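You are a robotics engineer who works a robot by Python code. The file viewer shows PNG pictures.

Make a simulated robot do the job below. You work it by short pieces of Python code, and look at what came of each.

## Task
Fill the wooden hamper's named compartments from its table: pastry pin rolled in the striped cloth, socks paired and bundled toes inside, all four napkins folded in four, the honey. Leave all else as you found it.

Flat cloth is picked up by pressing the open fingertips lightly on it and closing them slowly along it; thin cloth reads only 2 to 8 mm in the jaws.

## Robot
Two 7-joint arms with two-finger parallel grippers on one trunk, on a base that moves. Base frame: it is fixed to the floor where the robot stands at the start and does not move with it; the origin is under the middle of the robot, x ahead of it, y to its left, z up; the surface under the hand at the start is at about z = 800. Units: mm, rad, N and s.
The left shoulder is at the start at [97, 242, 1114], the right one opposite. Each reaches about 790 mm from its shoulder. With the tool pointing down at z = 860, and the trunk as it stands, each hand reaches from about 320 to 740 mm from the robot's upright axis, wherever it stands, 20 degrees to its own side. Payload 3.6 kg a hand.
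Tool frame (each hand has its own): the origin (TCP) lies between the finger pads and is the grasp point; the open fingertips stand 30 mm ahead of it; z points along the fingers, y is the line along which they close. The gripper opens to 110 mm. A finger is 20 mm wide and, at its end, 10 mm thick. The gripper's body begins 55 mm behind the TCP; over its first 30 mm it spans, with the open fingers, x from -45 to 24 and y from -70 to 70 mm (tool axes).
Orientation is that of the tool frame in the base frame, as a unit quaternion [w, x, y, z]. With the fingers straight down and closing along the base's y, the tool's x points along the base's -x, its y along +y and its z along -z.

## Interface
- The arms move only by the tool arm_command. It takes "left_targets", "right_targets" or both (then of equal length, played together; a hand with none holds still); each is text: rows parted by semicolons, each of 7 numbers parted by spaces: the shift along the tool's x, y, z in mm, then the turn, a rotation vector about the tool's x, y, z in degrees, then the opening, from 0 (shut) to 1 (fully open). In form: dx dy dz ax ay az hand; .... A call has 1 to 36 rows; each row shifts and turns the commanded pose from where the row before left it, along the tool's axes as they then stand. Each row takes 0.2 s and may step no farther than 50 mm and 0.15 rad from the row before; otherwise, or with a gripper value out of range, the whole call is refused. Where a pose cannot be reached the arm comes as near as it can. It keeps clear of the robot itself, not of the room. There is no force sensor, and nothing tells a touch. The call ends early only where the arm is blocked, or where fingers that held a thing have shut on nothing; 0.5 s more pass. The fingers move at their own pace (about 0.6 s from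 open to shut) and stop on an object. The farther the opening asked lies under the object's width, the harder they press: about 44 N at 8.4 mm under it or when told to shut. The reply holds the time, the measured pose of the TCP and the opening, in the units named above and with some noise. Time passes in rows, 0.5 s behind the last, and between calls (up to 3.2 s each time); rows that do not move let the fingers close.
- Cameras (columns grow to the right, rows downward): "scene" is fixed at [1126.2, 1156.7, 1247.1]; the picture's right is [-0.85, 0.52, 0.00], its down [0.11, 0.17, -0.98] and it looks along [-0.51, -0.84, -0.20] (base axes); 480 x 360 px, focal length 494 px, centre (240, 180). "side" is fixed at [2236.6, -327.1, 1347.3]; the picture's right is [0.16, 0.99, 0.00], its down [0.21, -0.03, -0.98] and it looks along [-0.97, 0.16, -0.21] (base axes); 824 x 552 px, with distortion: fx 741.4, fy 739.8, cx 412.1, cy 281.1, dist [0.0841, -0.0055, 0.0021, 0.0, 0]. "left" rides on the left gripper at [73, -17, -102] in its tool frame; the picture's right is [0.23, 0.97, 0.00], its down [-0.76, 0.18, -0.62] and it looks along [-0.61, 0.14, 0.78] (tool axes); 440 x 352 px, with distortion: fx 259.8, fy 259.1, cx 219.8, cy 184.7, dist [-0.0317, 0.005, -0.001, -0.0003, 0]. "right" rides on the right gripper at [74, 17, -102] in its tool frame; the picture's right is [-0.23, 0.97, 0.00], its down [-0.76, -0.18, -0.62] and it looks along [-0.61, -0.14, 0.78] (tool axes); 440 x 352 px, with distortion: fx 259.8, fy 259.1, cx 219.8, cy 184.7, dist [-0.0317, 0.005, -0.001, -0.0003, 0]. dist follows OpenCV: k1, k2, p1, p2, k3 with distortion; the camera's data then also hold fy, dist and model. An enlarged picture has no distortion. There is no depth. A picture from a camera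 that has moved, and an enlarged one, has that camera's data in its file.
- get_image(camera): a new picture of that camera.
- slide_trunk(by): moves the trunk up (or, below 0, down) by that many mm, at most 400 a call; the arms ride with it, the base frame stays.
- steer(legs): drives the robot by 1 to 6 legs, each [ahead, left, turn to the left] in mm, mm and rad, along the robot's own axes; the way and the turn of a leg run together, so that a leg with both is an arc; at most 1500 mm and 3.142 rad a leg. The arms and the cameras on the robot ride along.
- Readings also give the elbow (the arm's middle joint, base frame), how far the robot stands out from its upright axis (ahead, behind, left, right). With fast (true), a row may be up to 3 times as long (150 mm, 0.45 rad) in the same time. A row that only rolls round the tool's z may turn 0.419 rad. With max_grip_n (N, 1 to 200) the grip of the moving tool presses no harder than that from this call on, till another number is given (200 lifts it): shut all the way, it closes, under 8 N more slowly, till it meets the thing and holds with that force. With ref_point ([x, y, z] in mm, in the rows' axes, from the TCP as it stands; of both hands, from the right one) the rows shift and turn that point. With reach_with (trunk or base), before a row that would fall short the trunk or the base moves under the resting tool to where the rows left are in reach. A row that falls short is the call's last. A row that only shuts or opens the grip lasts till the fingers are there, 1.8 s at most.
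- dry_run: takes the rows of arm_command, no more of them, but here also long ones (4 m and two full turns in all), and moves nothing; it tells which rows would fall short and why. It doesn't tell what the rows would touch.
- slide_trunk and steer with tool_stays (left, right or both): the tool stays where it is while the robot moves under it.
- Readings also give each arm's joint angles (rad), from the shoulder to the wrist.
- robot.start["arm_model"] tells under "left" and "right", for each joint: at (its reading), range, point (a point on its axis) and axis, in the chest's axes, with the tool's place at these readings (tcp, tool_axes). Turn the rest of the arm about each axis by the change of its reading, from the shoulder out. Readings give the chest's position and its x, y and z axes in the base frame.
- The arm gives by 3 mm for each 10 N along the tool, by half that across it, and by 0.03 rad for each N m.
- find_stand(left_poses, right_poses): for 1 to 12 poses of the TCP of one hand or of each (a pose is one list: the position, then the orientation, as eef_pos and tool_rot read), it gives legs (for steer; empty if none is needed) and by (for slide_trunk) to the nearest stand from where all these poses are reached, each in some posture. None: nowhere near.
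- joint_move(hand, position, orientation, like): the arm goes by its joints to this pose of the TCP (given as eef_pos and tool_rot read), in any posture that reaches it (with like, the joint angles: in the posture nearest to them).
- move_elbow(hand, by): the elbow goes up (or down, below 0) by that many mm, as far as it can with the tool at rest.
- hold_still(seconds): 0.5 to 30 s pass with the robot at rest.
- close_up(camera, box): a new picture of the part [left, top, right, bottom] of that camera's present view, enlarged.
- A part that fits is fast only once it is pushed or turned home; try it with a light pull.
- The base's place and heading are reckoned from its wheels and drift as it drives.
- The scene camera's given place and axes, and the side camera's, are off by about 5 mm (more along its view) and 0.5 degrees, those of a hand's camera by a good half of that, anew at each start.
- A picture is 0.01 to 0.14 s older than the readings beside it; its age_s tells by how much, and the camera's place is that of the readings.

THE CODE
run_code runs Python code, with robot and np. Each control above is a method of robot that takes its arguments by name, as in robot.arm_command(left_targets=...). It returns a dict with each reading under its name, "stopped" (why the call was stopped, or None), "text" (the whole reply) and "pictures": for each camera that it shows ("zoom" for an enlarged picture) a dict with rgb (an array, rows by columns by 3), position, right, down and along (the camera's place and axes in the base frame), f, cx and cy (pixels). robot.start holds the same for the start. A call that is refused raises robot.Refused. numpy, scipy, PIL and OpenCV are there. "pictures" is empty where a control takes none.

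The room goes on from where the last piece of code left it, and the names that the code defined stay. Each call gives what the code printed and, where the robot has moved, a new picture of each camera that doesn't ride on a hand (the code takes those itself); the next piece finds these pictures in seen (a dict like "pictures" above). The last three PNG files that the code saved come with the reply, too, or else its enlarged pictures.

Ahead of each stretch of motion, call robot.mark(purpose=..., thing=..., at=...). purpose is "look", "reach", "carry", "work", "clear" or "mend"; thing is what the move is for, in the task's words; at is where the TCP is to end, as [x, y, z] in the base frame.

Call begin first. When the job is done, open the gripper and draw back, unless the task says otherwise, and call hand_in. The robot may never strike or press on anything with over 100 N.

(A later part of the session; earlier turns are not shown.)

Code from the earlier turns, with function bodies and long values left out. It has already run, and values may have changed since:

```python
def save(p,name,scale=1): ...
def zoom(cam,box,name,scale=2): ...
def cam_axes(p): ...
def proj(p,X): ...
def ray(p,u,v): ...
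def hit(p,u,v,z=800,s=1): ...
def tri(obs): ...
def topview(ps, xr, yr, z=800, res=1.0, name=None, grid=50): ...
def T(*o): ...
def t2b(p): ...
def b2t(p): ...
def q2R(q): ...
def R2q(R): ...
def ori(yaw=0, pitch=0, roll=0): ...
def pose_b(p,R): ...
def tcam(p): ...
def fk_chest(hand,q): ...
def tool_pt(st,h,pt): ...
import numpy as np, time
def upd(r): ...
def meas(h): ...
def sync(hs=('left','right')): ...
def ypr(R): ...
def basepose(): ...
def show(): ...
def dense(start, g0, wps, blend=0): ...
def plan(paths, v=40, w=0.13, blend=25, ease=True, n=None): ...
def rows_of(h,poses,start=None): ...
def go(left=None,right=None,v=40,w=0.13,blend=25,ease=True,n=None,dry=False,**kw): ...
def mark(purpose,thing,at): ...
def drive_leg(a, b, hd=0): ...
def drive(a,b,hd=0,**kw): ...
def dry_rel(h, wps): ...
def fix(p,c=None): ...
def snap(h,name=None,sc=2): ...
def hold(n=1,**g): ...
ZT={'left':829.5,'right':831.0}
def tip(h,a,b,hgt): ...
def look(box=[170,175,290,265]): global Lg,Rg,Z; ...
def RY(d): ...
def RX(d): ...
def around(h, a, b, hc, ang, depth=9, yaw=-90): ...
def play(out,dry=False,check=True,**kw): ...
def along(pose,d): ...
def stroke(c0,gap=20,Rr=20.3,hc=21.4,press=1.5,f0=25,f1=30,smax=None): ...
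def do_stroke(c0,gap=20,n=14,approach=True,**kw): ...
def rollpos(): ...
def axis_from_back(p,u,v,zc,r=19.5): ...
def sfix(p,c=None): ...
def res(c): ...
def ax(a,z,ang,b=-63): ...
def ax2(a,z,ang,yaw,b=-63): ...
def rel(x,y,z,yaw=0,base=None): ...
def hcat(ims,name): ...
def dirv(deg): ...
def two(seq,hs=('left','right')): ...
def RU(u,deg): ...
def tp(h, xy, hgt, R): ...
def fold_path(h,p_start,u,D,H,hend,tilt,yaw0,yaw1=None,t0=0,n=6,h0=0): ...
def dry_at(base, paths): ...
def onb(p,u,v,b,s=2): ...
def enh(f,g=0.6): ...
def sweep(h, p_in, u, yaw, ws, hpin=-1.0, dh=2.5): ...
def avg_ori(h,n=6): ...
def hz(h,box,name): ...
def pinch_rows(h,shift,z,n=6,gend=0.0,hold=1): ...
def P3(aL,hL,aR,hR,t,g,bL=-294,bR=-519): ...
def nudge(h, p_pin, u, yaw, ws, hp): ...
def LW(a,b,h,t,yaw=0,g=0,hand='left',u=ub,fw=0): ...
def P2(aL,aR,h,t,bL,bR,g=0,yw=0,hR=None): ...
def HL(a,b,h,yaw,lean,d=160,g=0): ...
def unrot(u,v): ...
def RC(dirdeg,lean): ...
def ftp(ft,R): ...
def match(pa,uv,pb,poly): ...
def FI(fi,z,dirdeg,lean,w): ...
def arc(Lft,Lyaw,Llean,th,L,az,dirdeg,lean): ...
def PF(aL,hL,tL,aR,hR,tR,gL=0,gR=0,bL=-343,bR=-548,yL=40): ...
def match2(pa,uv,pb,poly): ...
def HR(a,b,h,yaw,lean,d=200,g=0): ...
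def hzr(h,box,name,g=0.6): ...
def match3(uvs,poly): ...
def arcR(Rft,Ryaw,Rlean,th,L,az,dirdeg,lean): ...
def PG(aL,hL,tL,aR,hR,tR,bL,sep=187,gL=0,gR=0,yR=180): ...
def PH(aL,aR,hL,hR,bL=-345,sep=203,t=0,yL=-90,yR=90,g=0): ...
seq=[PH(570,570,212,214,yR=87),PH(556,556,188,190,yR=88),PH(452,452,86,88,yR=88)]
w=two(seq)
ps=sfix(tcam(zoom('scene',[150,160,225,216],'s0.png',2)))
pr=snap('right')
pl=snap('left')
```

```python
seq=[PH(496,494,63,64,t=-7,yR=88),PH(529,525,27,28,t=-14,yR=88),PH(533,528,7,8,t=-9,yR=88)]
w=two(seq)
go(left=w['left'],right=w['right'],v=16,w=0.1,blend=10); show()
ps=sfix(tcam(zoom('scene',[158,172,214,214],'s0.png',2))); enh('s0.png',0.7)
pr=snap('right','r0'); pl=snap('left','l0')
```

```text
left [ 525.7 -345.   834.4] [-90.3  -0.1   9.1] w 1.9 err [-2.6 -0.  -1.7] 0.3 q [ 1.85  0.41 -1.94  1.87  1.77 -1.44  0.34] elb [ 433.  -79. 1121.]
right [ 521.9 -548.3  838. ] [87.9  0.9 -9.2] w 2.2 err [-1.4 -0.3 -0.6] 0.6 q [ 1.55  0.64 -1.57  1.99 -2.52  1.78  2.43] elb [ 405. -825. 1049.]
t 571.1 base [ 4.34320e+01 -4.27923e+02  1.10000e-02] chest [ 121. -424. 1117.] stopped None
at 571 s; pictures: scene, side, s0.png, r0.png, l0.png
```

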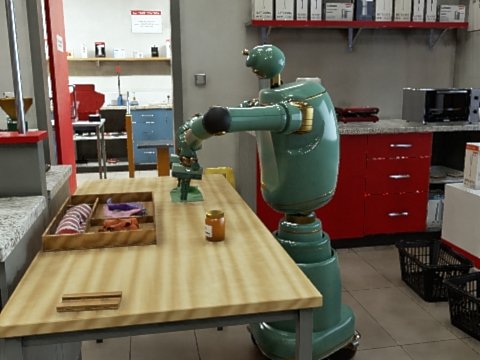

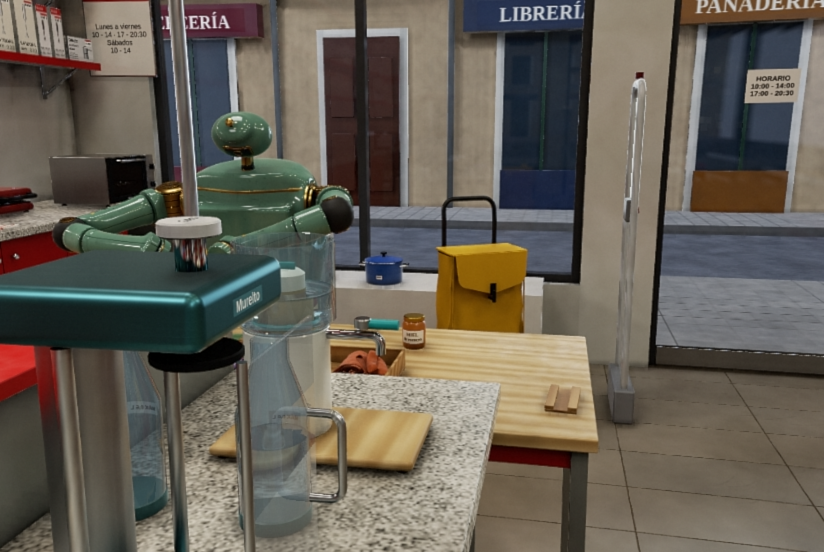

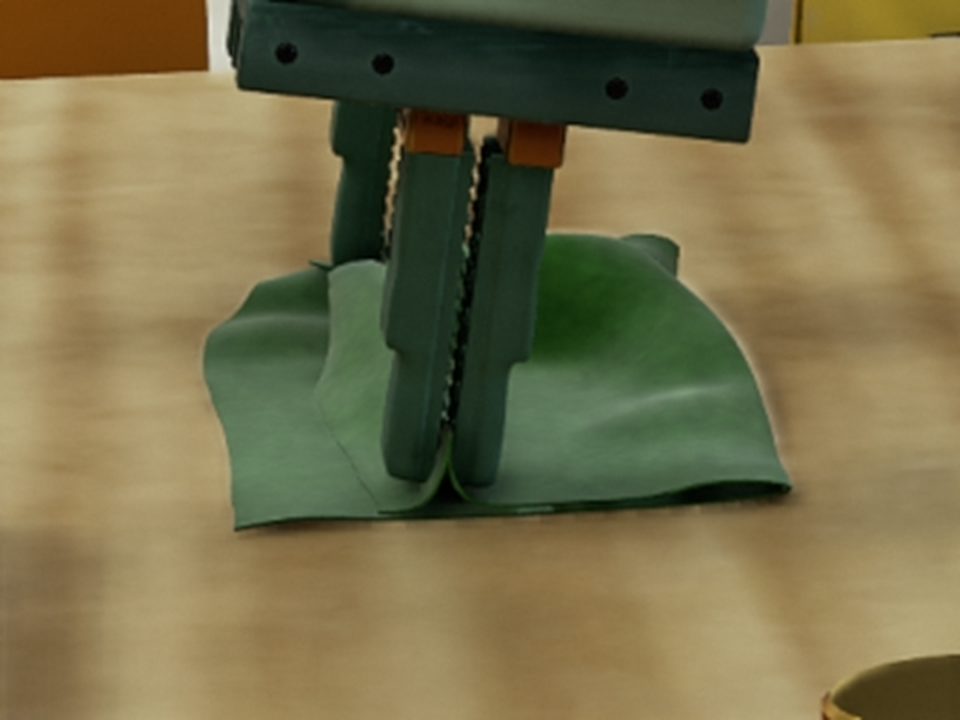

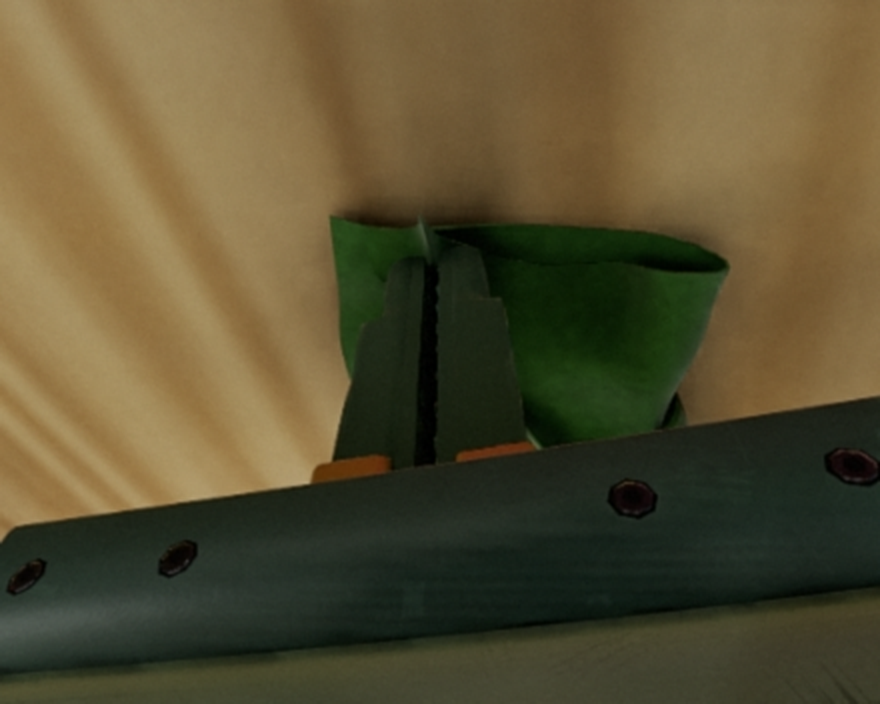

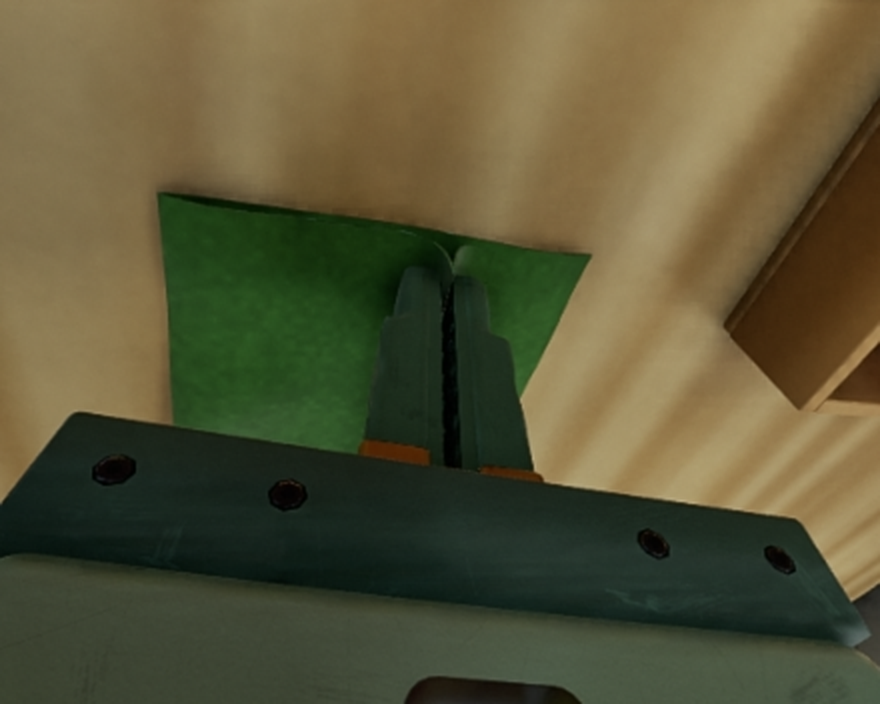

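```python
ua=dirv(0)
ws=[0,0,8,15,22,29,35]
Ls=sweep('left',(532,-345),ua,-90,ws,hpin=-0.8,dh=0.3); Rs=sweep('right',(527,-549),dirv(-2),88,ws,hpin=-0.8,dh=0.3)
Ls[0]=tp('left',(532.5,-345),2.5,RY(-4)*ori(-90))+(0,); Rs[0]=tp('right',(527.5,-549),3,RY(-4)*ori(88))+(0,)
mark('work','green napkin',Ls[-1][0])
play({'left':Ls,'right':Rs}); show()
ps=sfix(tcam(zoom('scene',[158,172,214,214],'s0.png',2))); enh('s0.png',0.7)
pr=snap('right','r0'); pl=snap('left','l0')
```

```text
left [ 546.  -345.7  831.1] [-90.4  -0.3   0.1] w 34.6 err [-3.3 -0.7  2.2] 0.6 q [ 1.82  0.36 -1.9   1.65  2.   -1.49  0.13] elb [ 438.  -95. 1111.]
right [ 542.1 -549.6  832.8] [87.6  0.4 -0.3] w 34.8 err [-2.2 -0.   2.4] 0.6 q [ 1.55  0.58 -1.55  1.78 -2.35  1.8   2.26] elb [ 414. -809. 1049.]
t 573.0 base [ 4.34320e+01 -4.27923e+02  1.10000e-02] chest [ 120. -424. 1117.] stopped None
at 573 s; pictures: scene, side, s0.png, r0.png, l0.png
```

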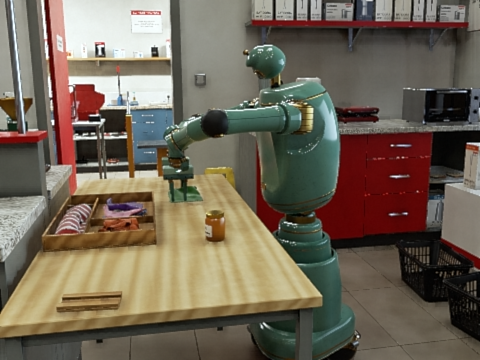

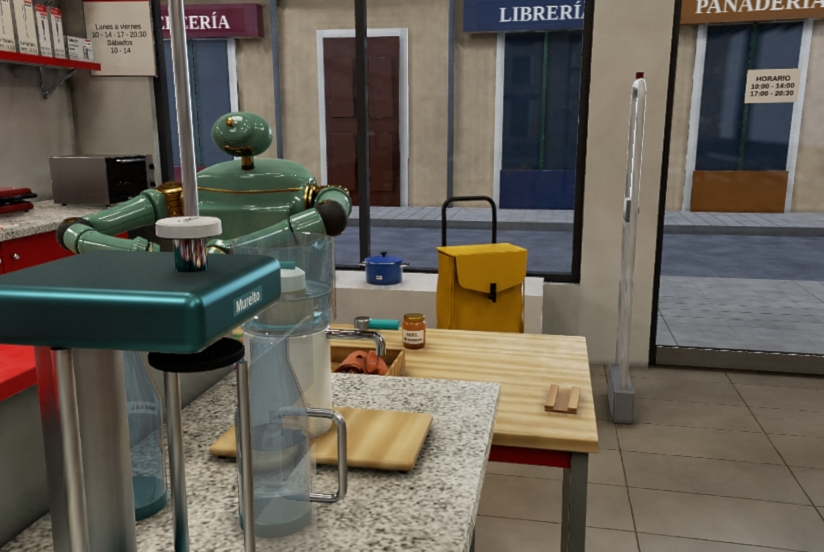

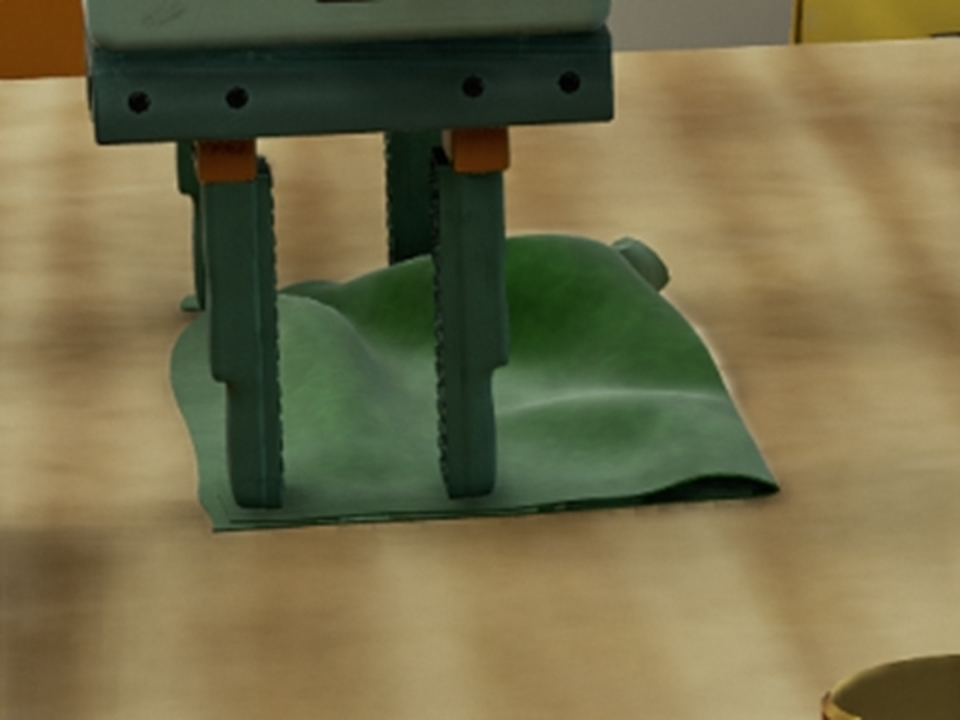

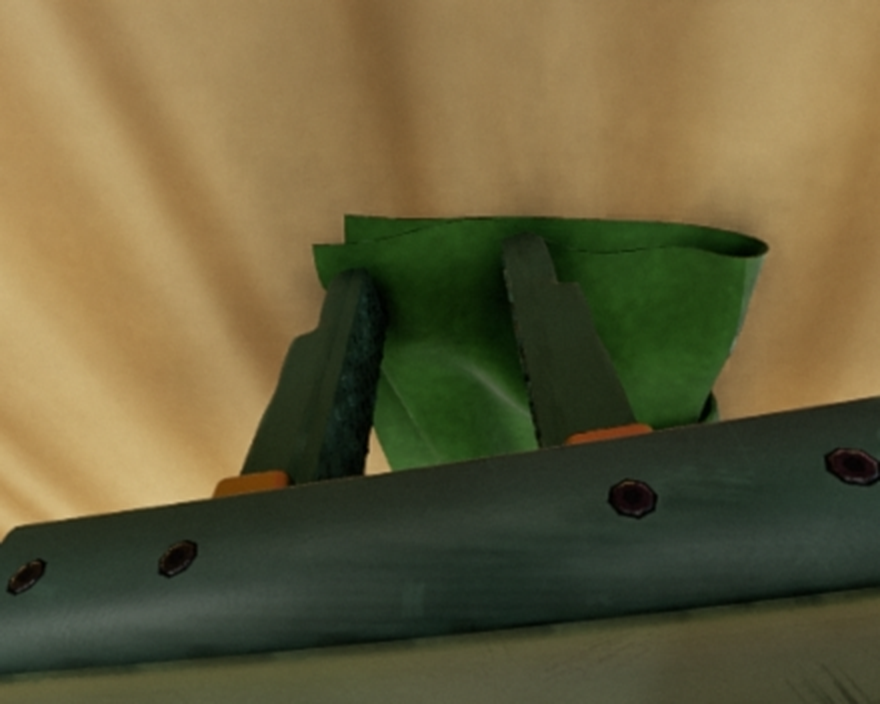

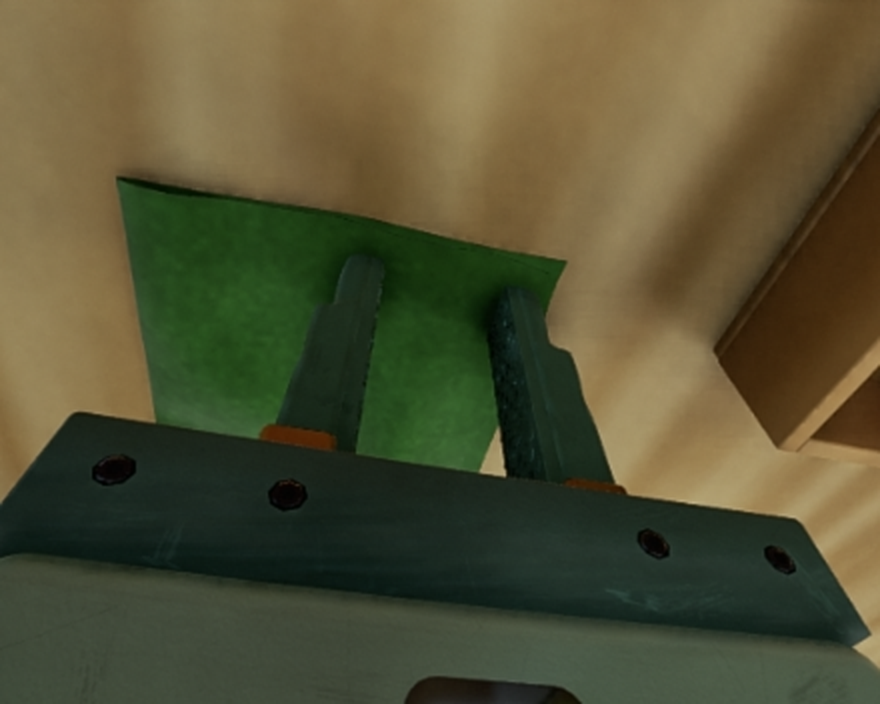

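```python
L=[(tip('left',549,-345,40),ori(-88),0.36),(tip('left',530,-385,80),ori(-48),0.46),(tip('left',515,-447,88),ori(0,0,0.45),0.55)]
Rr=[(tip('right',544,-552,45),ori(88),0.36),(tip('right',525,-605,85),ori(89),0.42),(tip('right',500,-660,110),ori(90),0.5)]
mark('reach','green napkin',tip('left',515,-447,-3))
go(left=L,right=Rr,v=32,w=0.14,blend=15); show()
ps=sfix(tcam(zoom('scene',[158,172,214,214],'s0.png',2))); enh('s0.png',0.7)
pr=snap('right'); pl=snap('left','l0')
hcat([topview([pl],(400,620),(-600,-300),803,0.5),topview([pr],(400,620),(-600,-300),803,0.5)],'t0.png')
```

```text
left [ 512.1 -447.5  916. ] [-0.3 -0.   0.7] w 61.6 err [-2.9 -0.5 -1.5] 0.4 q [ 2.21  0.01 -2.09  1.6   2.4  -1.3   1.7 ] elb [ 427. -201. 1228.]
right [ 499.  -661.2  939.6] [89.7  0.6 -0.1] w 54.0 err [-1.  -1.2 -1.4] 0.7 q [ 1.77  0.98 -1.48  2.08 -2.2   1.99  2.03] elb [ 342. -907. 1111.]
t 576.6 base [ 4.34320e+01 -4.27923e+02  1.10000e-02] chest [ 121. -424. 1117.] stopped None
at 577 s; pictures: scene, side, s0.png, l0.png, t0.png
```

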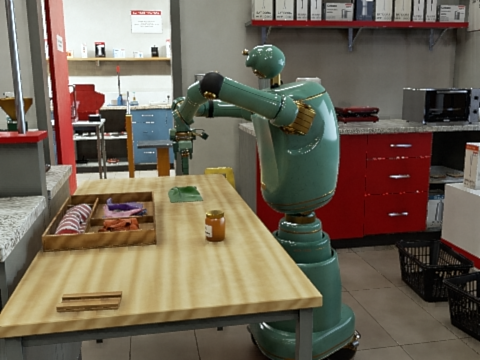

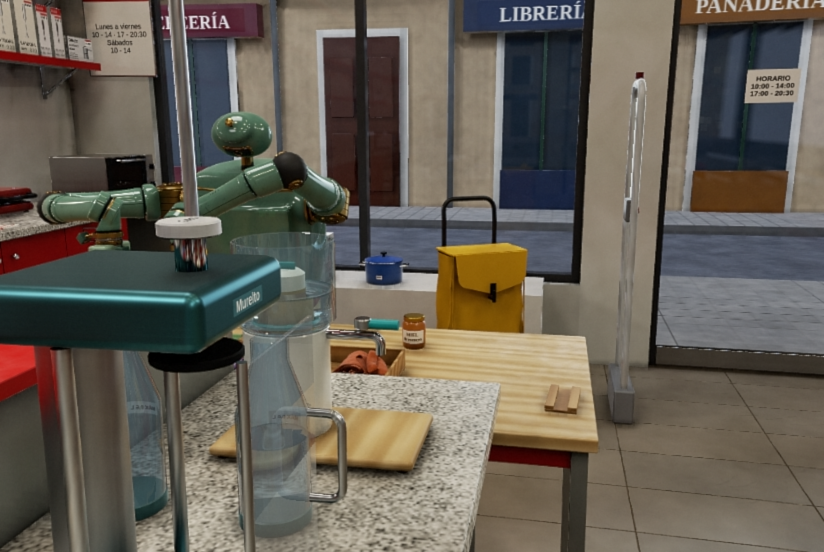

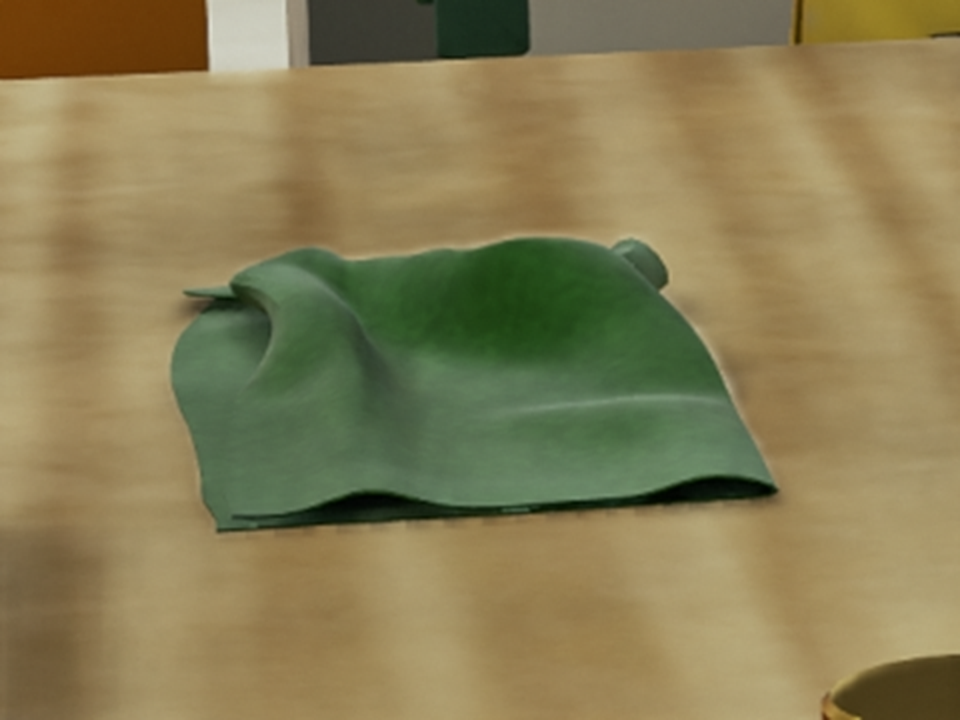

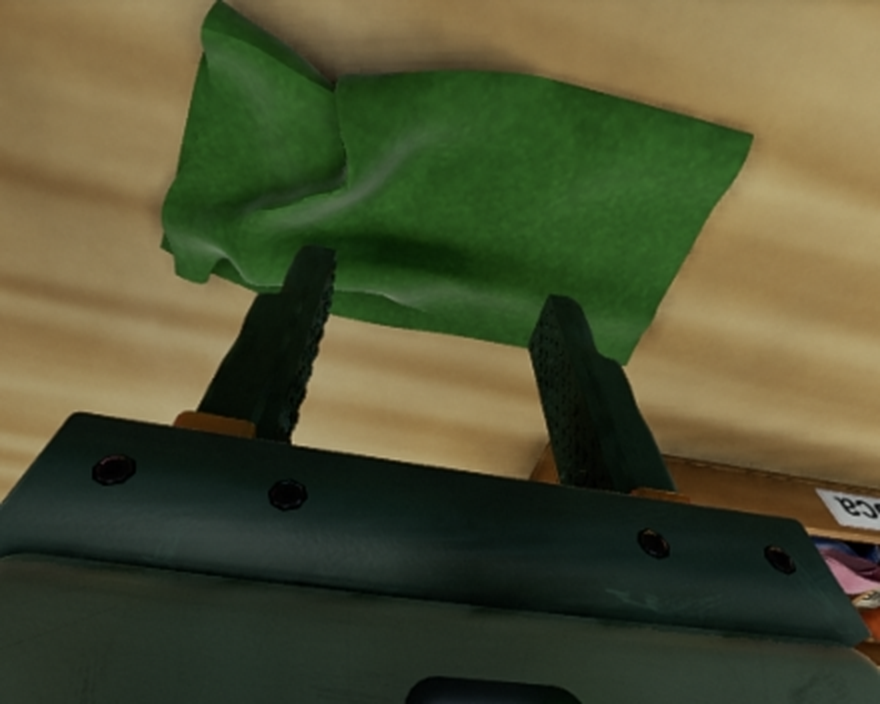

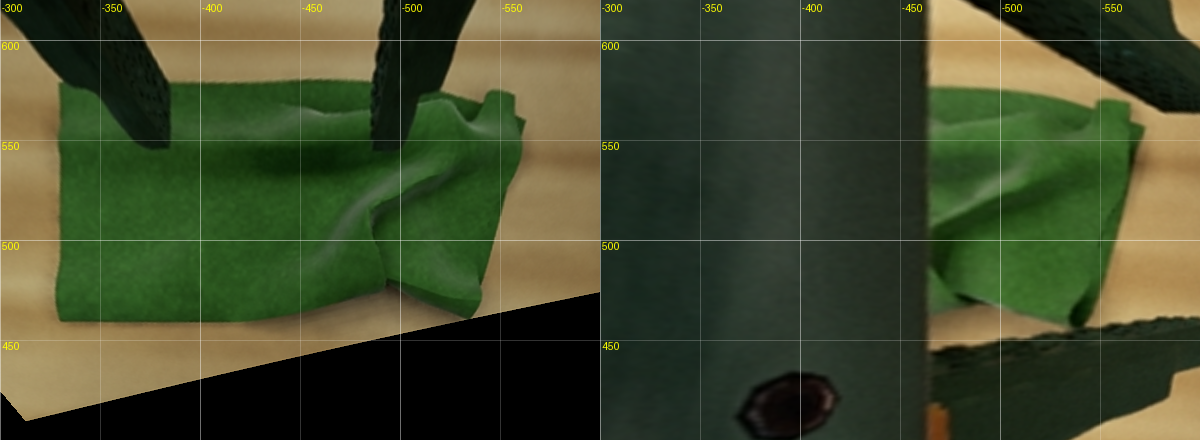

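```python
um=dirv(-93)
ws=[76,76,76,82,88,94,100,105]
S=sweep('left',(484,-440),um,-3,ws,hpin=-1.6,dh=-0.3)
pre=[(S[0][0]+[3,0,45],S[0][1],S[0][2]),(S[0][0]+[0,0,14],S[0][1],S[0][2]),S[0]]
mark('mend','green napkin',S[-1][0])
go(left=pre,v=22,blend=8)
play({'left':[(p+[0,0,0.1*(-1)**i],R,g) for i,(p,R,g) in enumerate(S[2:])]}); show()
ps=sfix(tcam(zoom('scene',[158,172,214,214],'s0.png',2))); enh('s0.png',0.7)
pr=snap('right'); pl=snap('left','l0')
hcat([topview([pl],(400,620),(-600,-300),803,0.5),topview([pr],(400,620),(-600,-300),803,0.5)],'t0.png')
```

```text
left [ 479.3 -491.6  831.8] [-3.2 -0.1  0.3] w 105.0 err [-1.9  0.9  4.2] 0.3 q [ 2.04 -0.16 -2.15  1.54  2.21 -1.16  1.77] elb [ 436. -251. 1174.]
right [ 498.3 -660.8  940.1] [89.7  0.6 -0.3] w 54.0 err [-1.7 -0.8 -0.9] 0.8 q [ 1.77  0.98 -1.48  2.08 -2.2   1.99  2.03] elb [ 342. -907. 1111.]
t 579.9 base [ 4.34920e+01 -4.27795e+02  1.10000e-02] chest [ 120. -424. 1117.] stopped None
at 580 s; pictures: scene, side, s0.png, l0.png, t0.png
```

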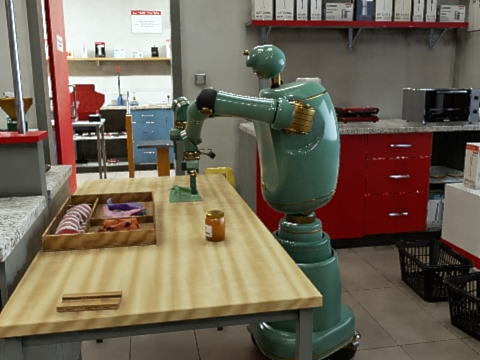

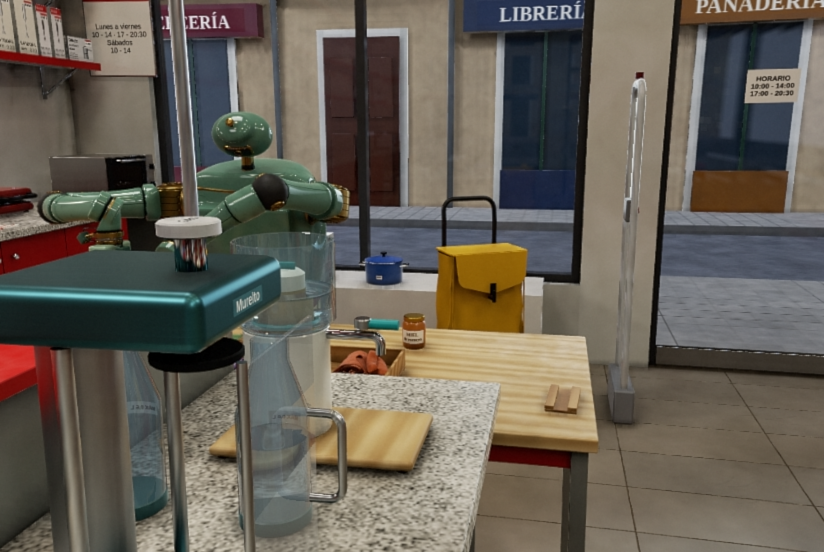

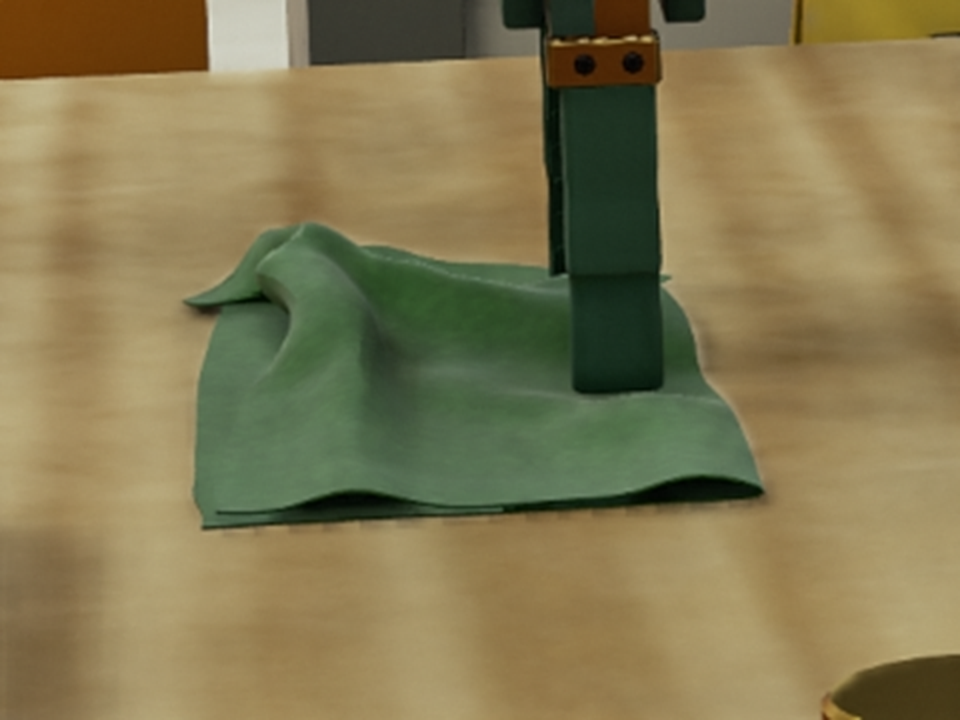

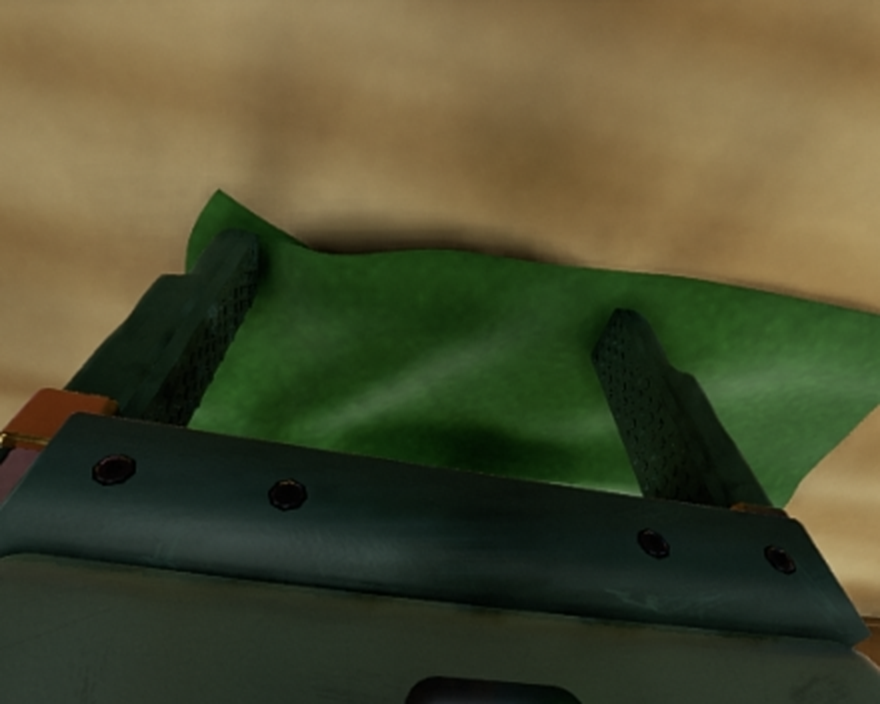

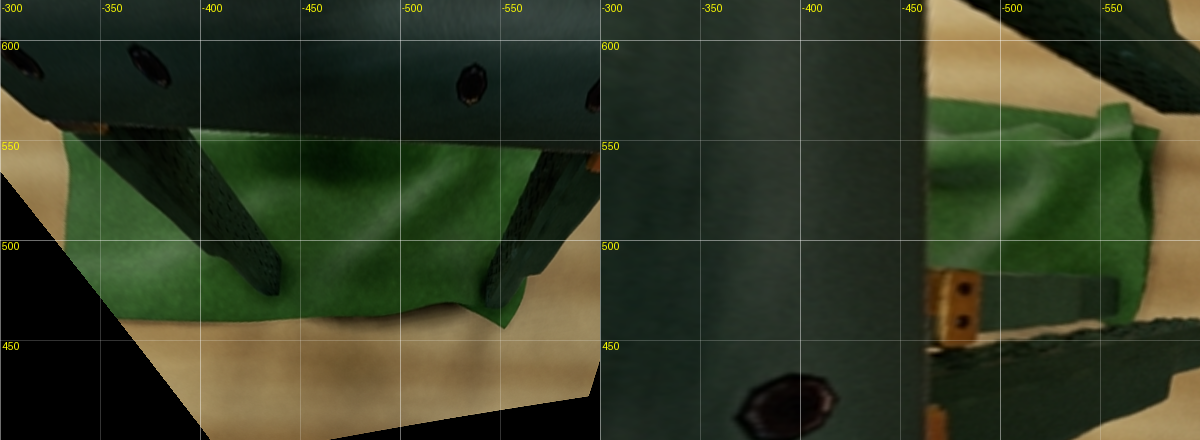

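```python
mark('reach','green napkin',tip('left',516,-452,-3.6))
go(left=[(tip('left',484,-490,28),ori(-3),0.95),(tip('left',510,-458,52),ori(-2,0,0.45),0.62),(tip('left',517,-452,40),ori(-2,0,0.45),0.58)],v=24,blend=12); show()
ps=sfix(tcam(zoom('scene',[158,172,214,214],'s0.png',2))); enh('s0.png',0.7)
pr=snap('right'); pl=snap('left','l0')
hcat([topview([pl],(400,620),(-600,-300),803,0.5),topview([pr],(400,620),(-600,-300),803,0.5)],'t0.png')
```

```text
left [ 514.4 -452.7  867.7] [-2.4 -0.1  0.7] w 62.9 err [-2.6 -0.7 -1.8] 0.5 q [ 2.1  -0.02 -2.12  1.56  2.28 -1.25  1.68] elb [ 439. -210. 1193.]
right [ 498.7 -661.   939.8] [89.7  0.6 -0.1] w 54.0 err [-1.3 -1.  -1.2] 0.7 q [ 1.77  0.98 -1.48  2.08 -2.2   1.99  2.03] elb [ 342. -907. 1111.]
t 581.7 base [ 4.34320e+01 -4.27923e+02  1.10000e-02] chest [ 121. -424. 1117.] stopped None
at 582 s; pictures: scene, side, s0.png, l0.png, t0.png
```

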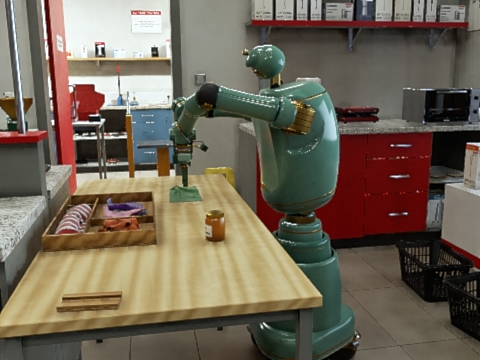

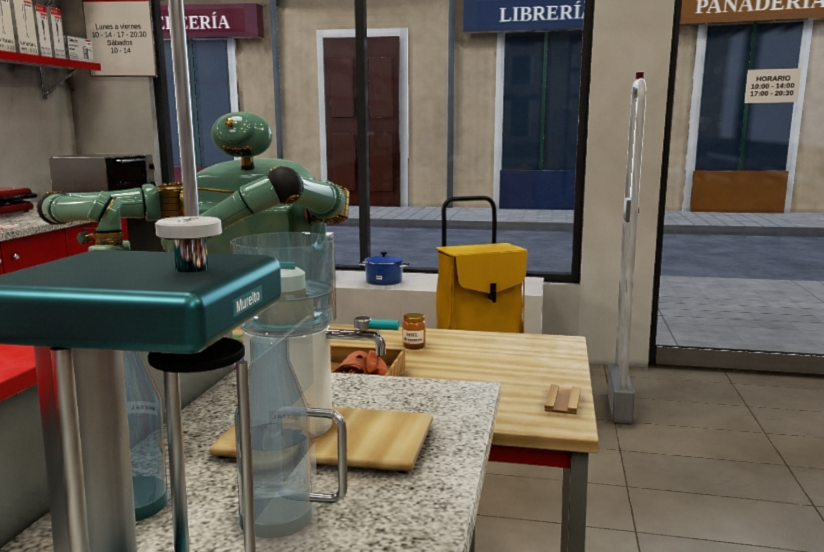

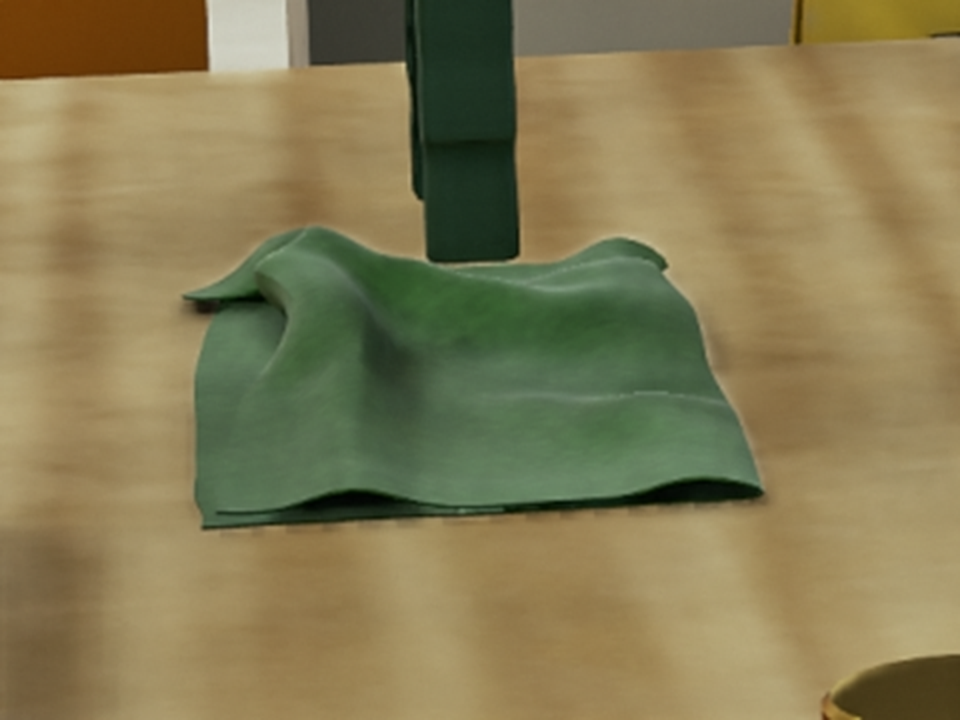

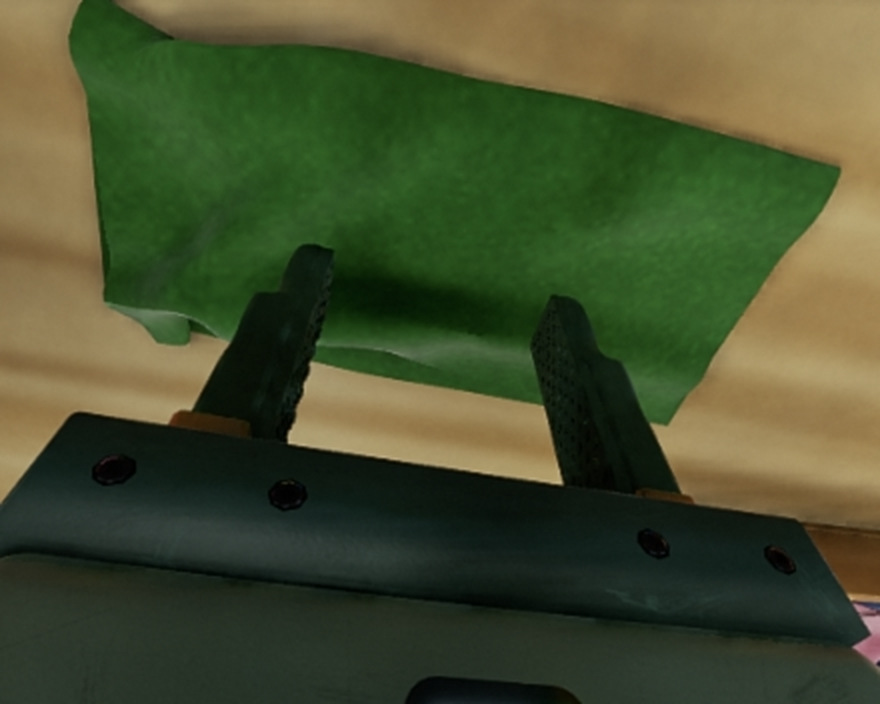

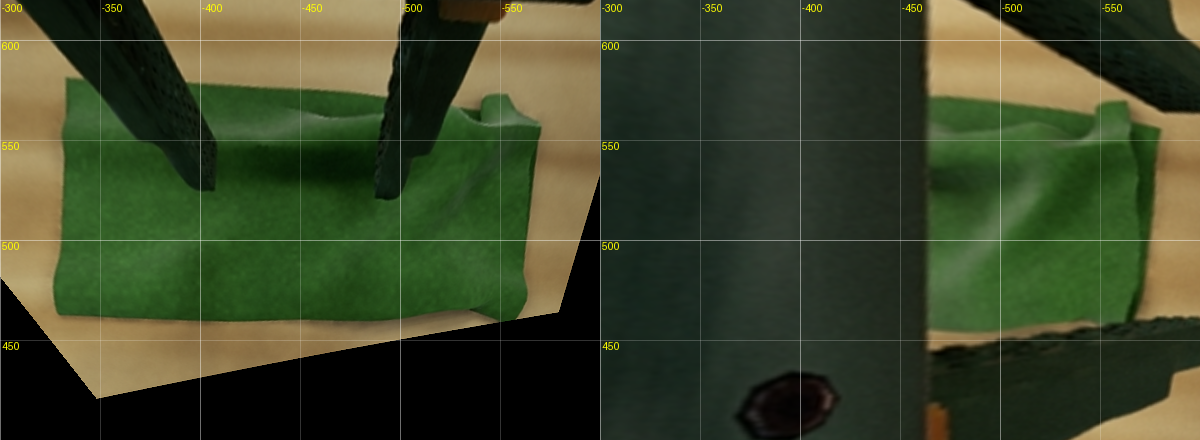

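```python
RL=ori(-3,0,0.45)
go(left=[(tip('left',515,-451,14),RL,0.58),(tip('left',515,-451,-3.6),RL,0.58)],v=20,blend=6)
play({'left':pinch_rows('left',(0,0),ZT['left']-3.6,n=11)}); show()
z=hz('left',[0,0,440,250],'z1.png'); enh('z1.png',0.6)
ps=sfix(tcam(zoom('scene',[164,178,208,208],'s0.png',2))); enh('s0.png',0.7)
```

```text
left [ 513.1 -451.6  831.4] [-3.3  0.3  0.7] w 9.5 err [-1.9 -0.6  5.6] 0.5 q [ 2.02 -0.04 -2.15  1.54  2.19 -1.19  1.68] elb [ 444. -214. 1169.]
right [ 497.9 -660.8  940.3] [89.7  0.6 -0.3] w 54.0 err [-2.1 -0.8 -0.7] 0.8 q [ 1.77  0.98 -1.48  2.08 -2.2   1.99  2.03] elb [ 342. -907. 1111.]
t 585.7 base [ 4.33980e+01 -4.27829e+02  1.10000e-02] chest [ 120. -424. 1117.] stopped None
at 586 s; pictures: scene, side, z1.png, s0.png
```

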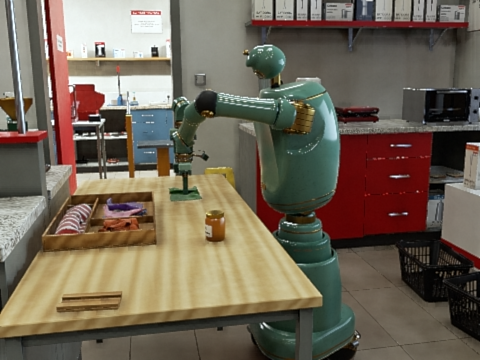

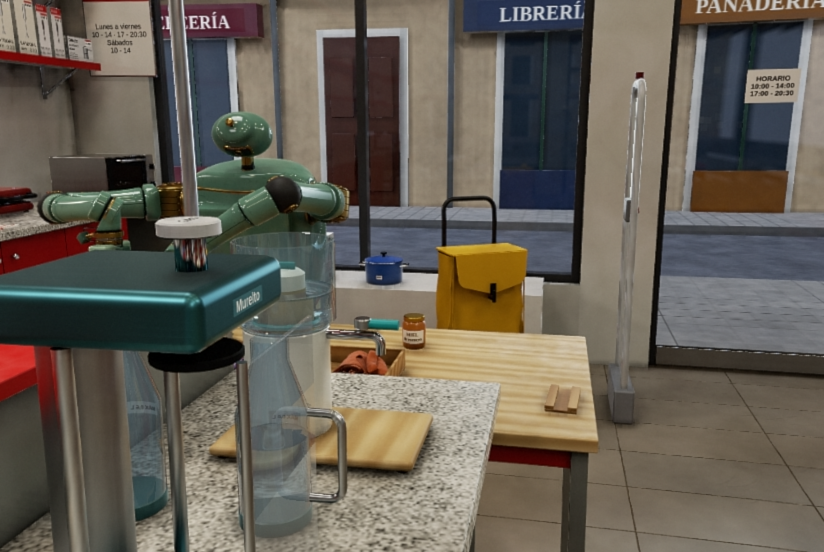

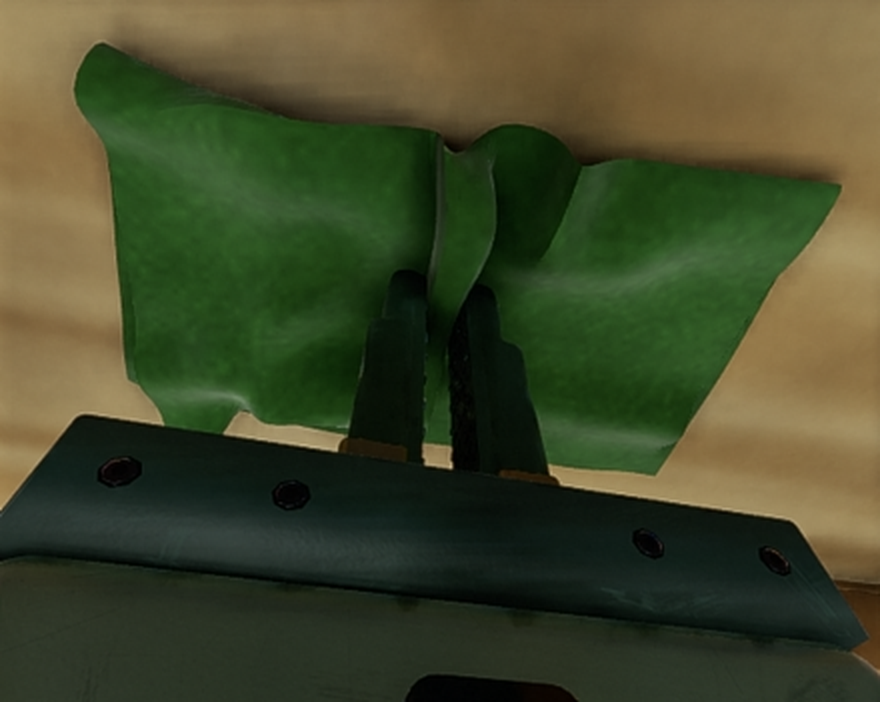

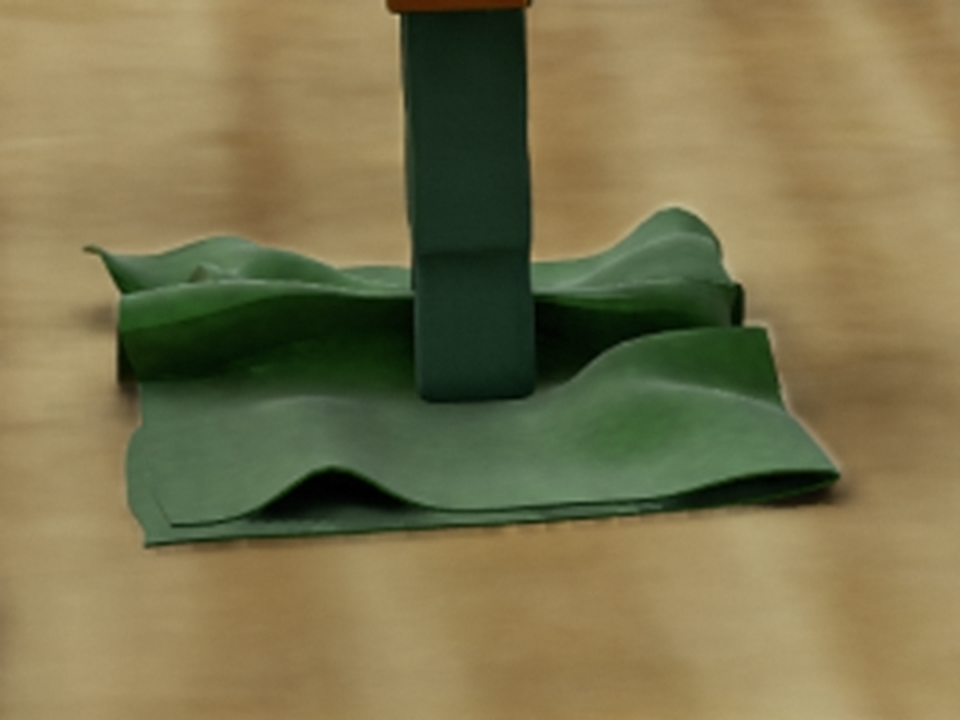

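```python
p,R=meas('left')[:2]
for nm,uvs in dict(left=[(841,185),(780,275),(720,375),(657,473)],right=[(76,88),(110,170),(120,280),(127,378)]).items():
    print(nm,[R.inv().apply(hit(z,u,v,804,2)-p).round(1)[:2].tolist() for u,v in uvs])
```

```text
left [[58.8, 92.1], [32.9, 93.2], [-4.2, 97.4], [-54.6, 101.4]]
right [[39.0, -92.6], [21.6, -88.3], [-10.2, -90.8], [-48.2, -94.3]]
at 586 s; pictures: none, as the robot has not moved
```

```python
mark('mend','green napkin',tip('left',516,-445,-3.6))
rows=[(tip('left',515,-451,2),RL,0.14),(tip('left',515,-450,7),RL,0.28),(tip('left',516,-447,8),RL,0.42),(tip('left',517,-445,7),RL,0.5),(tip('left',517,-445,1),RL,0.5),(tip('left',517,-445,-3.4),RL,0.5),(tip('left',517,-445,-3.6),RL,0.5)]
rows=[(np.array(p),R,g) for p,R,g in rows]
n=10
for i in range(1,n+2):
    rows.append((np.array(tip('left',517,-445,-3.6+(0.12 if i%2 else -0.12))),RL,max(0,0.5*(1-i/n))))
play({'left':rows}); show()
z=hz('left',[0,0,440,250],'z1.png'); enh('z1.png',0.6)
ps=sfix(tcam(zoom('scene',[164,178,208,208],'s0.png',2))); enh('s0.png',0.7)
```

```text
left [ 514.5 -446.3  831.5] [-3.3  0.3  0.3] w 6.5 err [-2.5 -1.3  5.5] 0.5 q [ 2.02 -0.02 -2.15  1.55  2.18 -1.18  1.67] elb [ 444. -207. 1169.]
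right [ 498.  -661.2  940.3] [89.7  0.6 -0.3] w 54.0 err [-2.  -1.2 -0.7] 0.8 q [ 1.77  0.98 -1.48  2.08 -2.2   1.99  2.03] elb [ 342. -907. 1111.]
t 594.3 base [ 4.34320e+01 -4.27923e+02  1.10000e-02] chest [ 120. -424. 1117.] stopped None
at 594 s; pictures: scene, side, z1.png, s0.png
```

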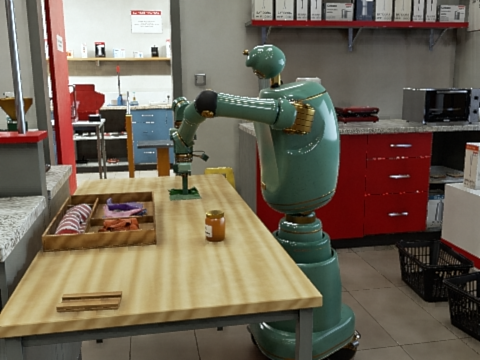

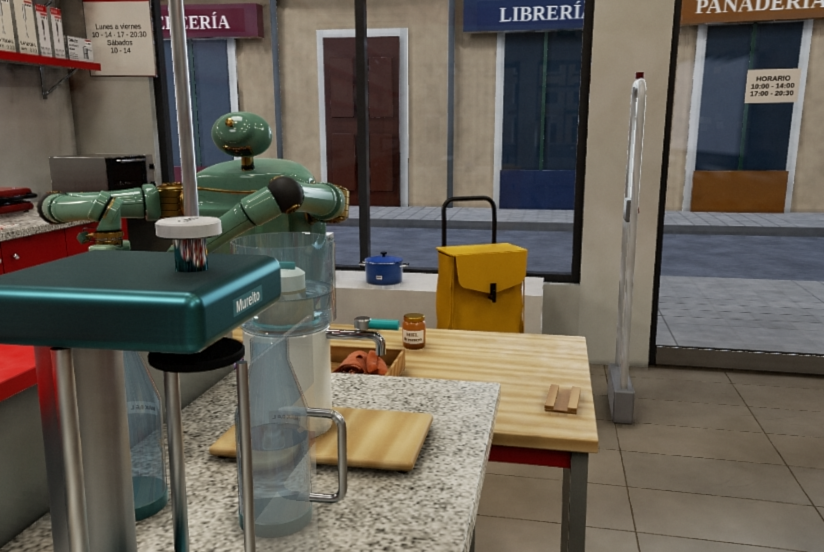

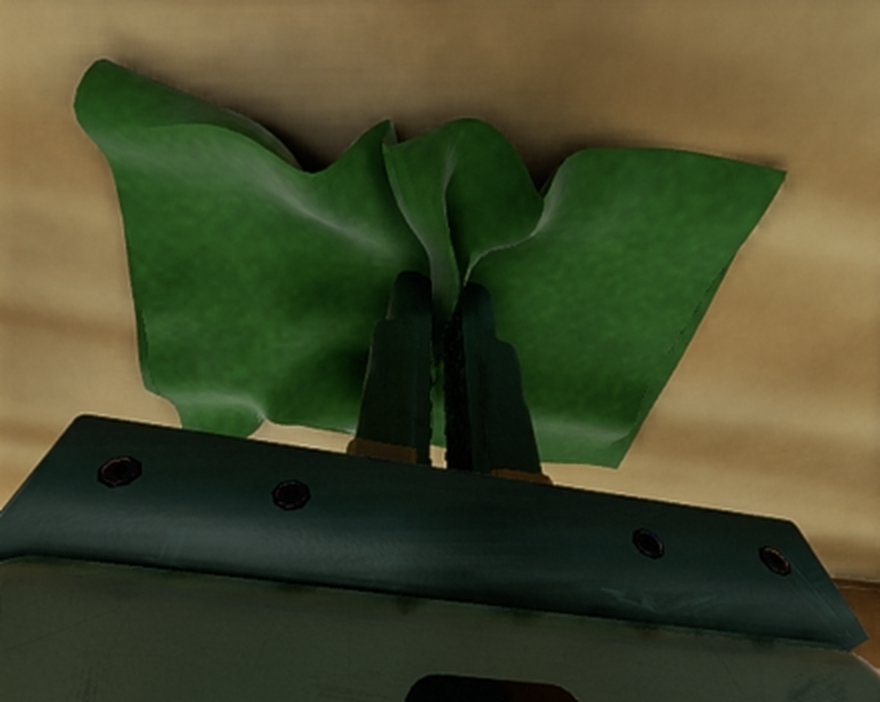

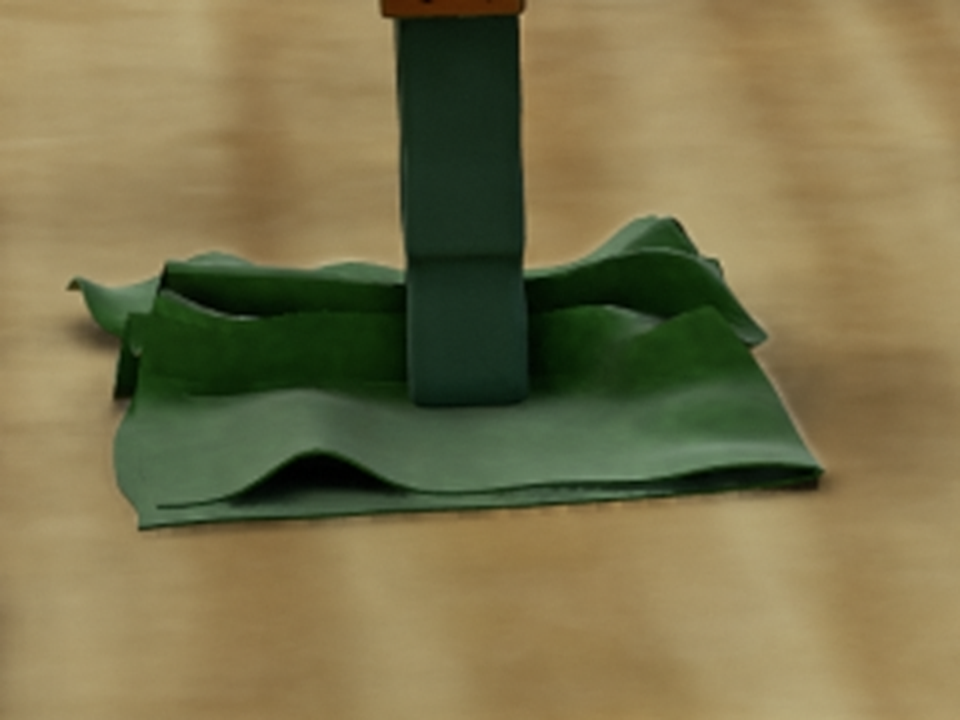

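```python
mark('carry','green napkin',[745,-245,865])
go(left=[LW(518,-445,60,0,yaw=-2)],v=16); show()
z=hz('left',[60,0,380,256],'z1.png'); enh('z1.png',0.6)
ps=sfix(tcam(zoom('scene',[160,165,220,210],'s0.png',2))); enh('s0.png',0.6)
z2=hz('right',[110,100,330,276],'z2.png'); enh('z2.png',0.6)
```

```text
left [ 515.2 -445.2  888.5] [-2.4 -0.3  0.4] w 3.2 err [-2.8 -0.2 -1. ] 0.6 q [ 2.13  0.02 -2.09  1.59  2.31 -1.29  1.68] elb [ 436. -198. 1204.]
right [ 498.8 -661.2  939.9] [89.7  0.6 -0.1] w 54.0 err [-1.2 -1.2 -1.1] 0.7 q [ 1.77  0.98 -1.48  2.08 -2.2   1.99  2.03] elb [ 342. -907. 1111.]
t 596.0 base [ 4.34320e+01 -4.27923e+02  1.10000e-02] chest [ 121. -424. 1117.] stopped None
at 596 s; pictures: scene, side, z1.png, s0.png, z2.png
```

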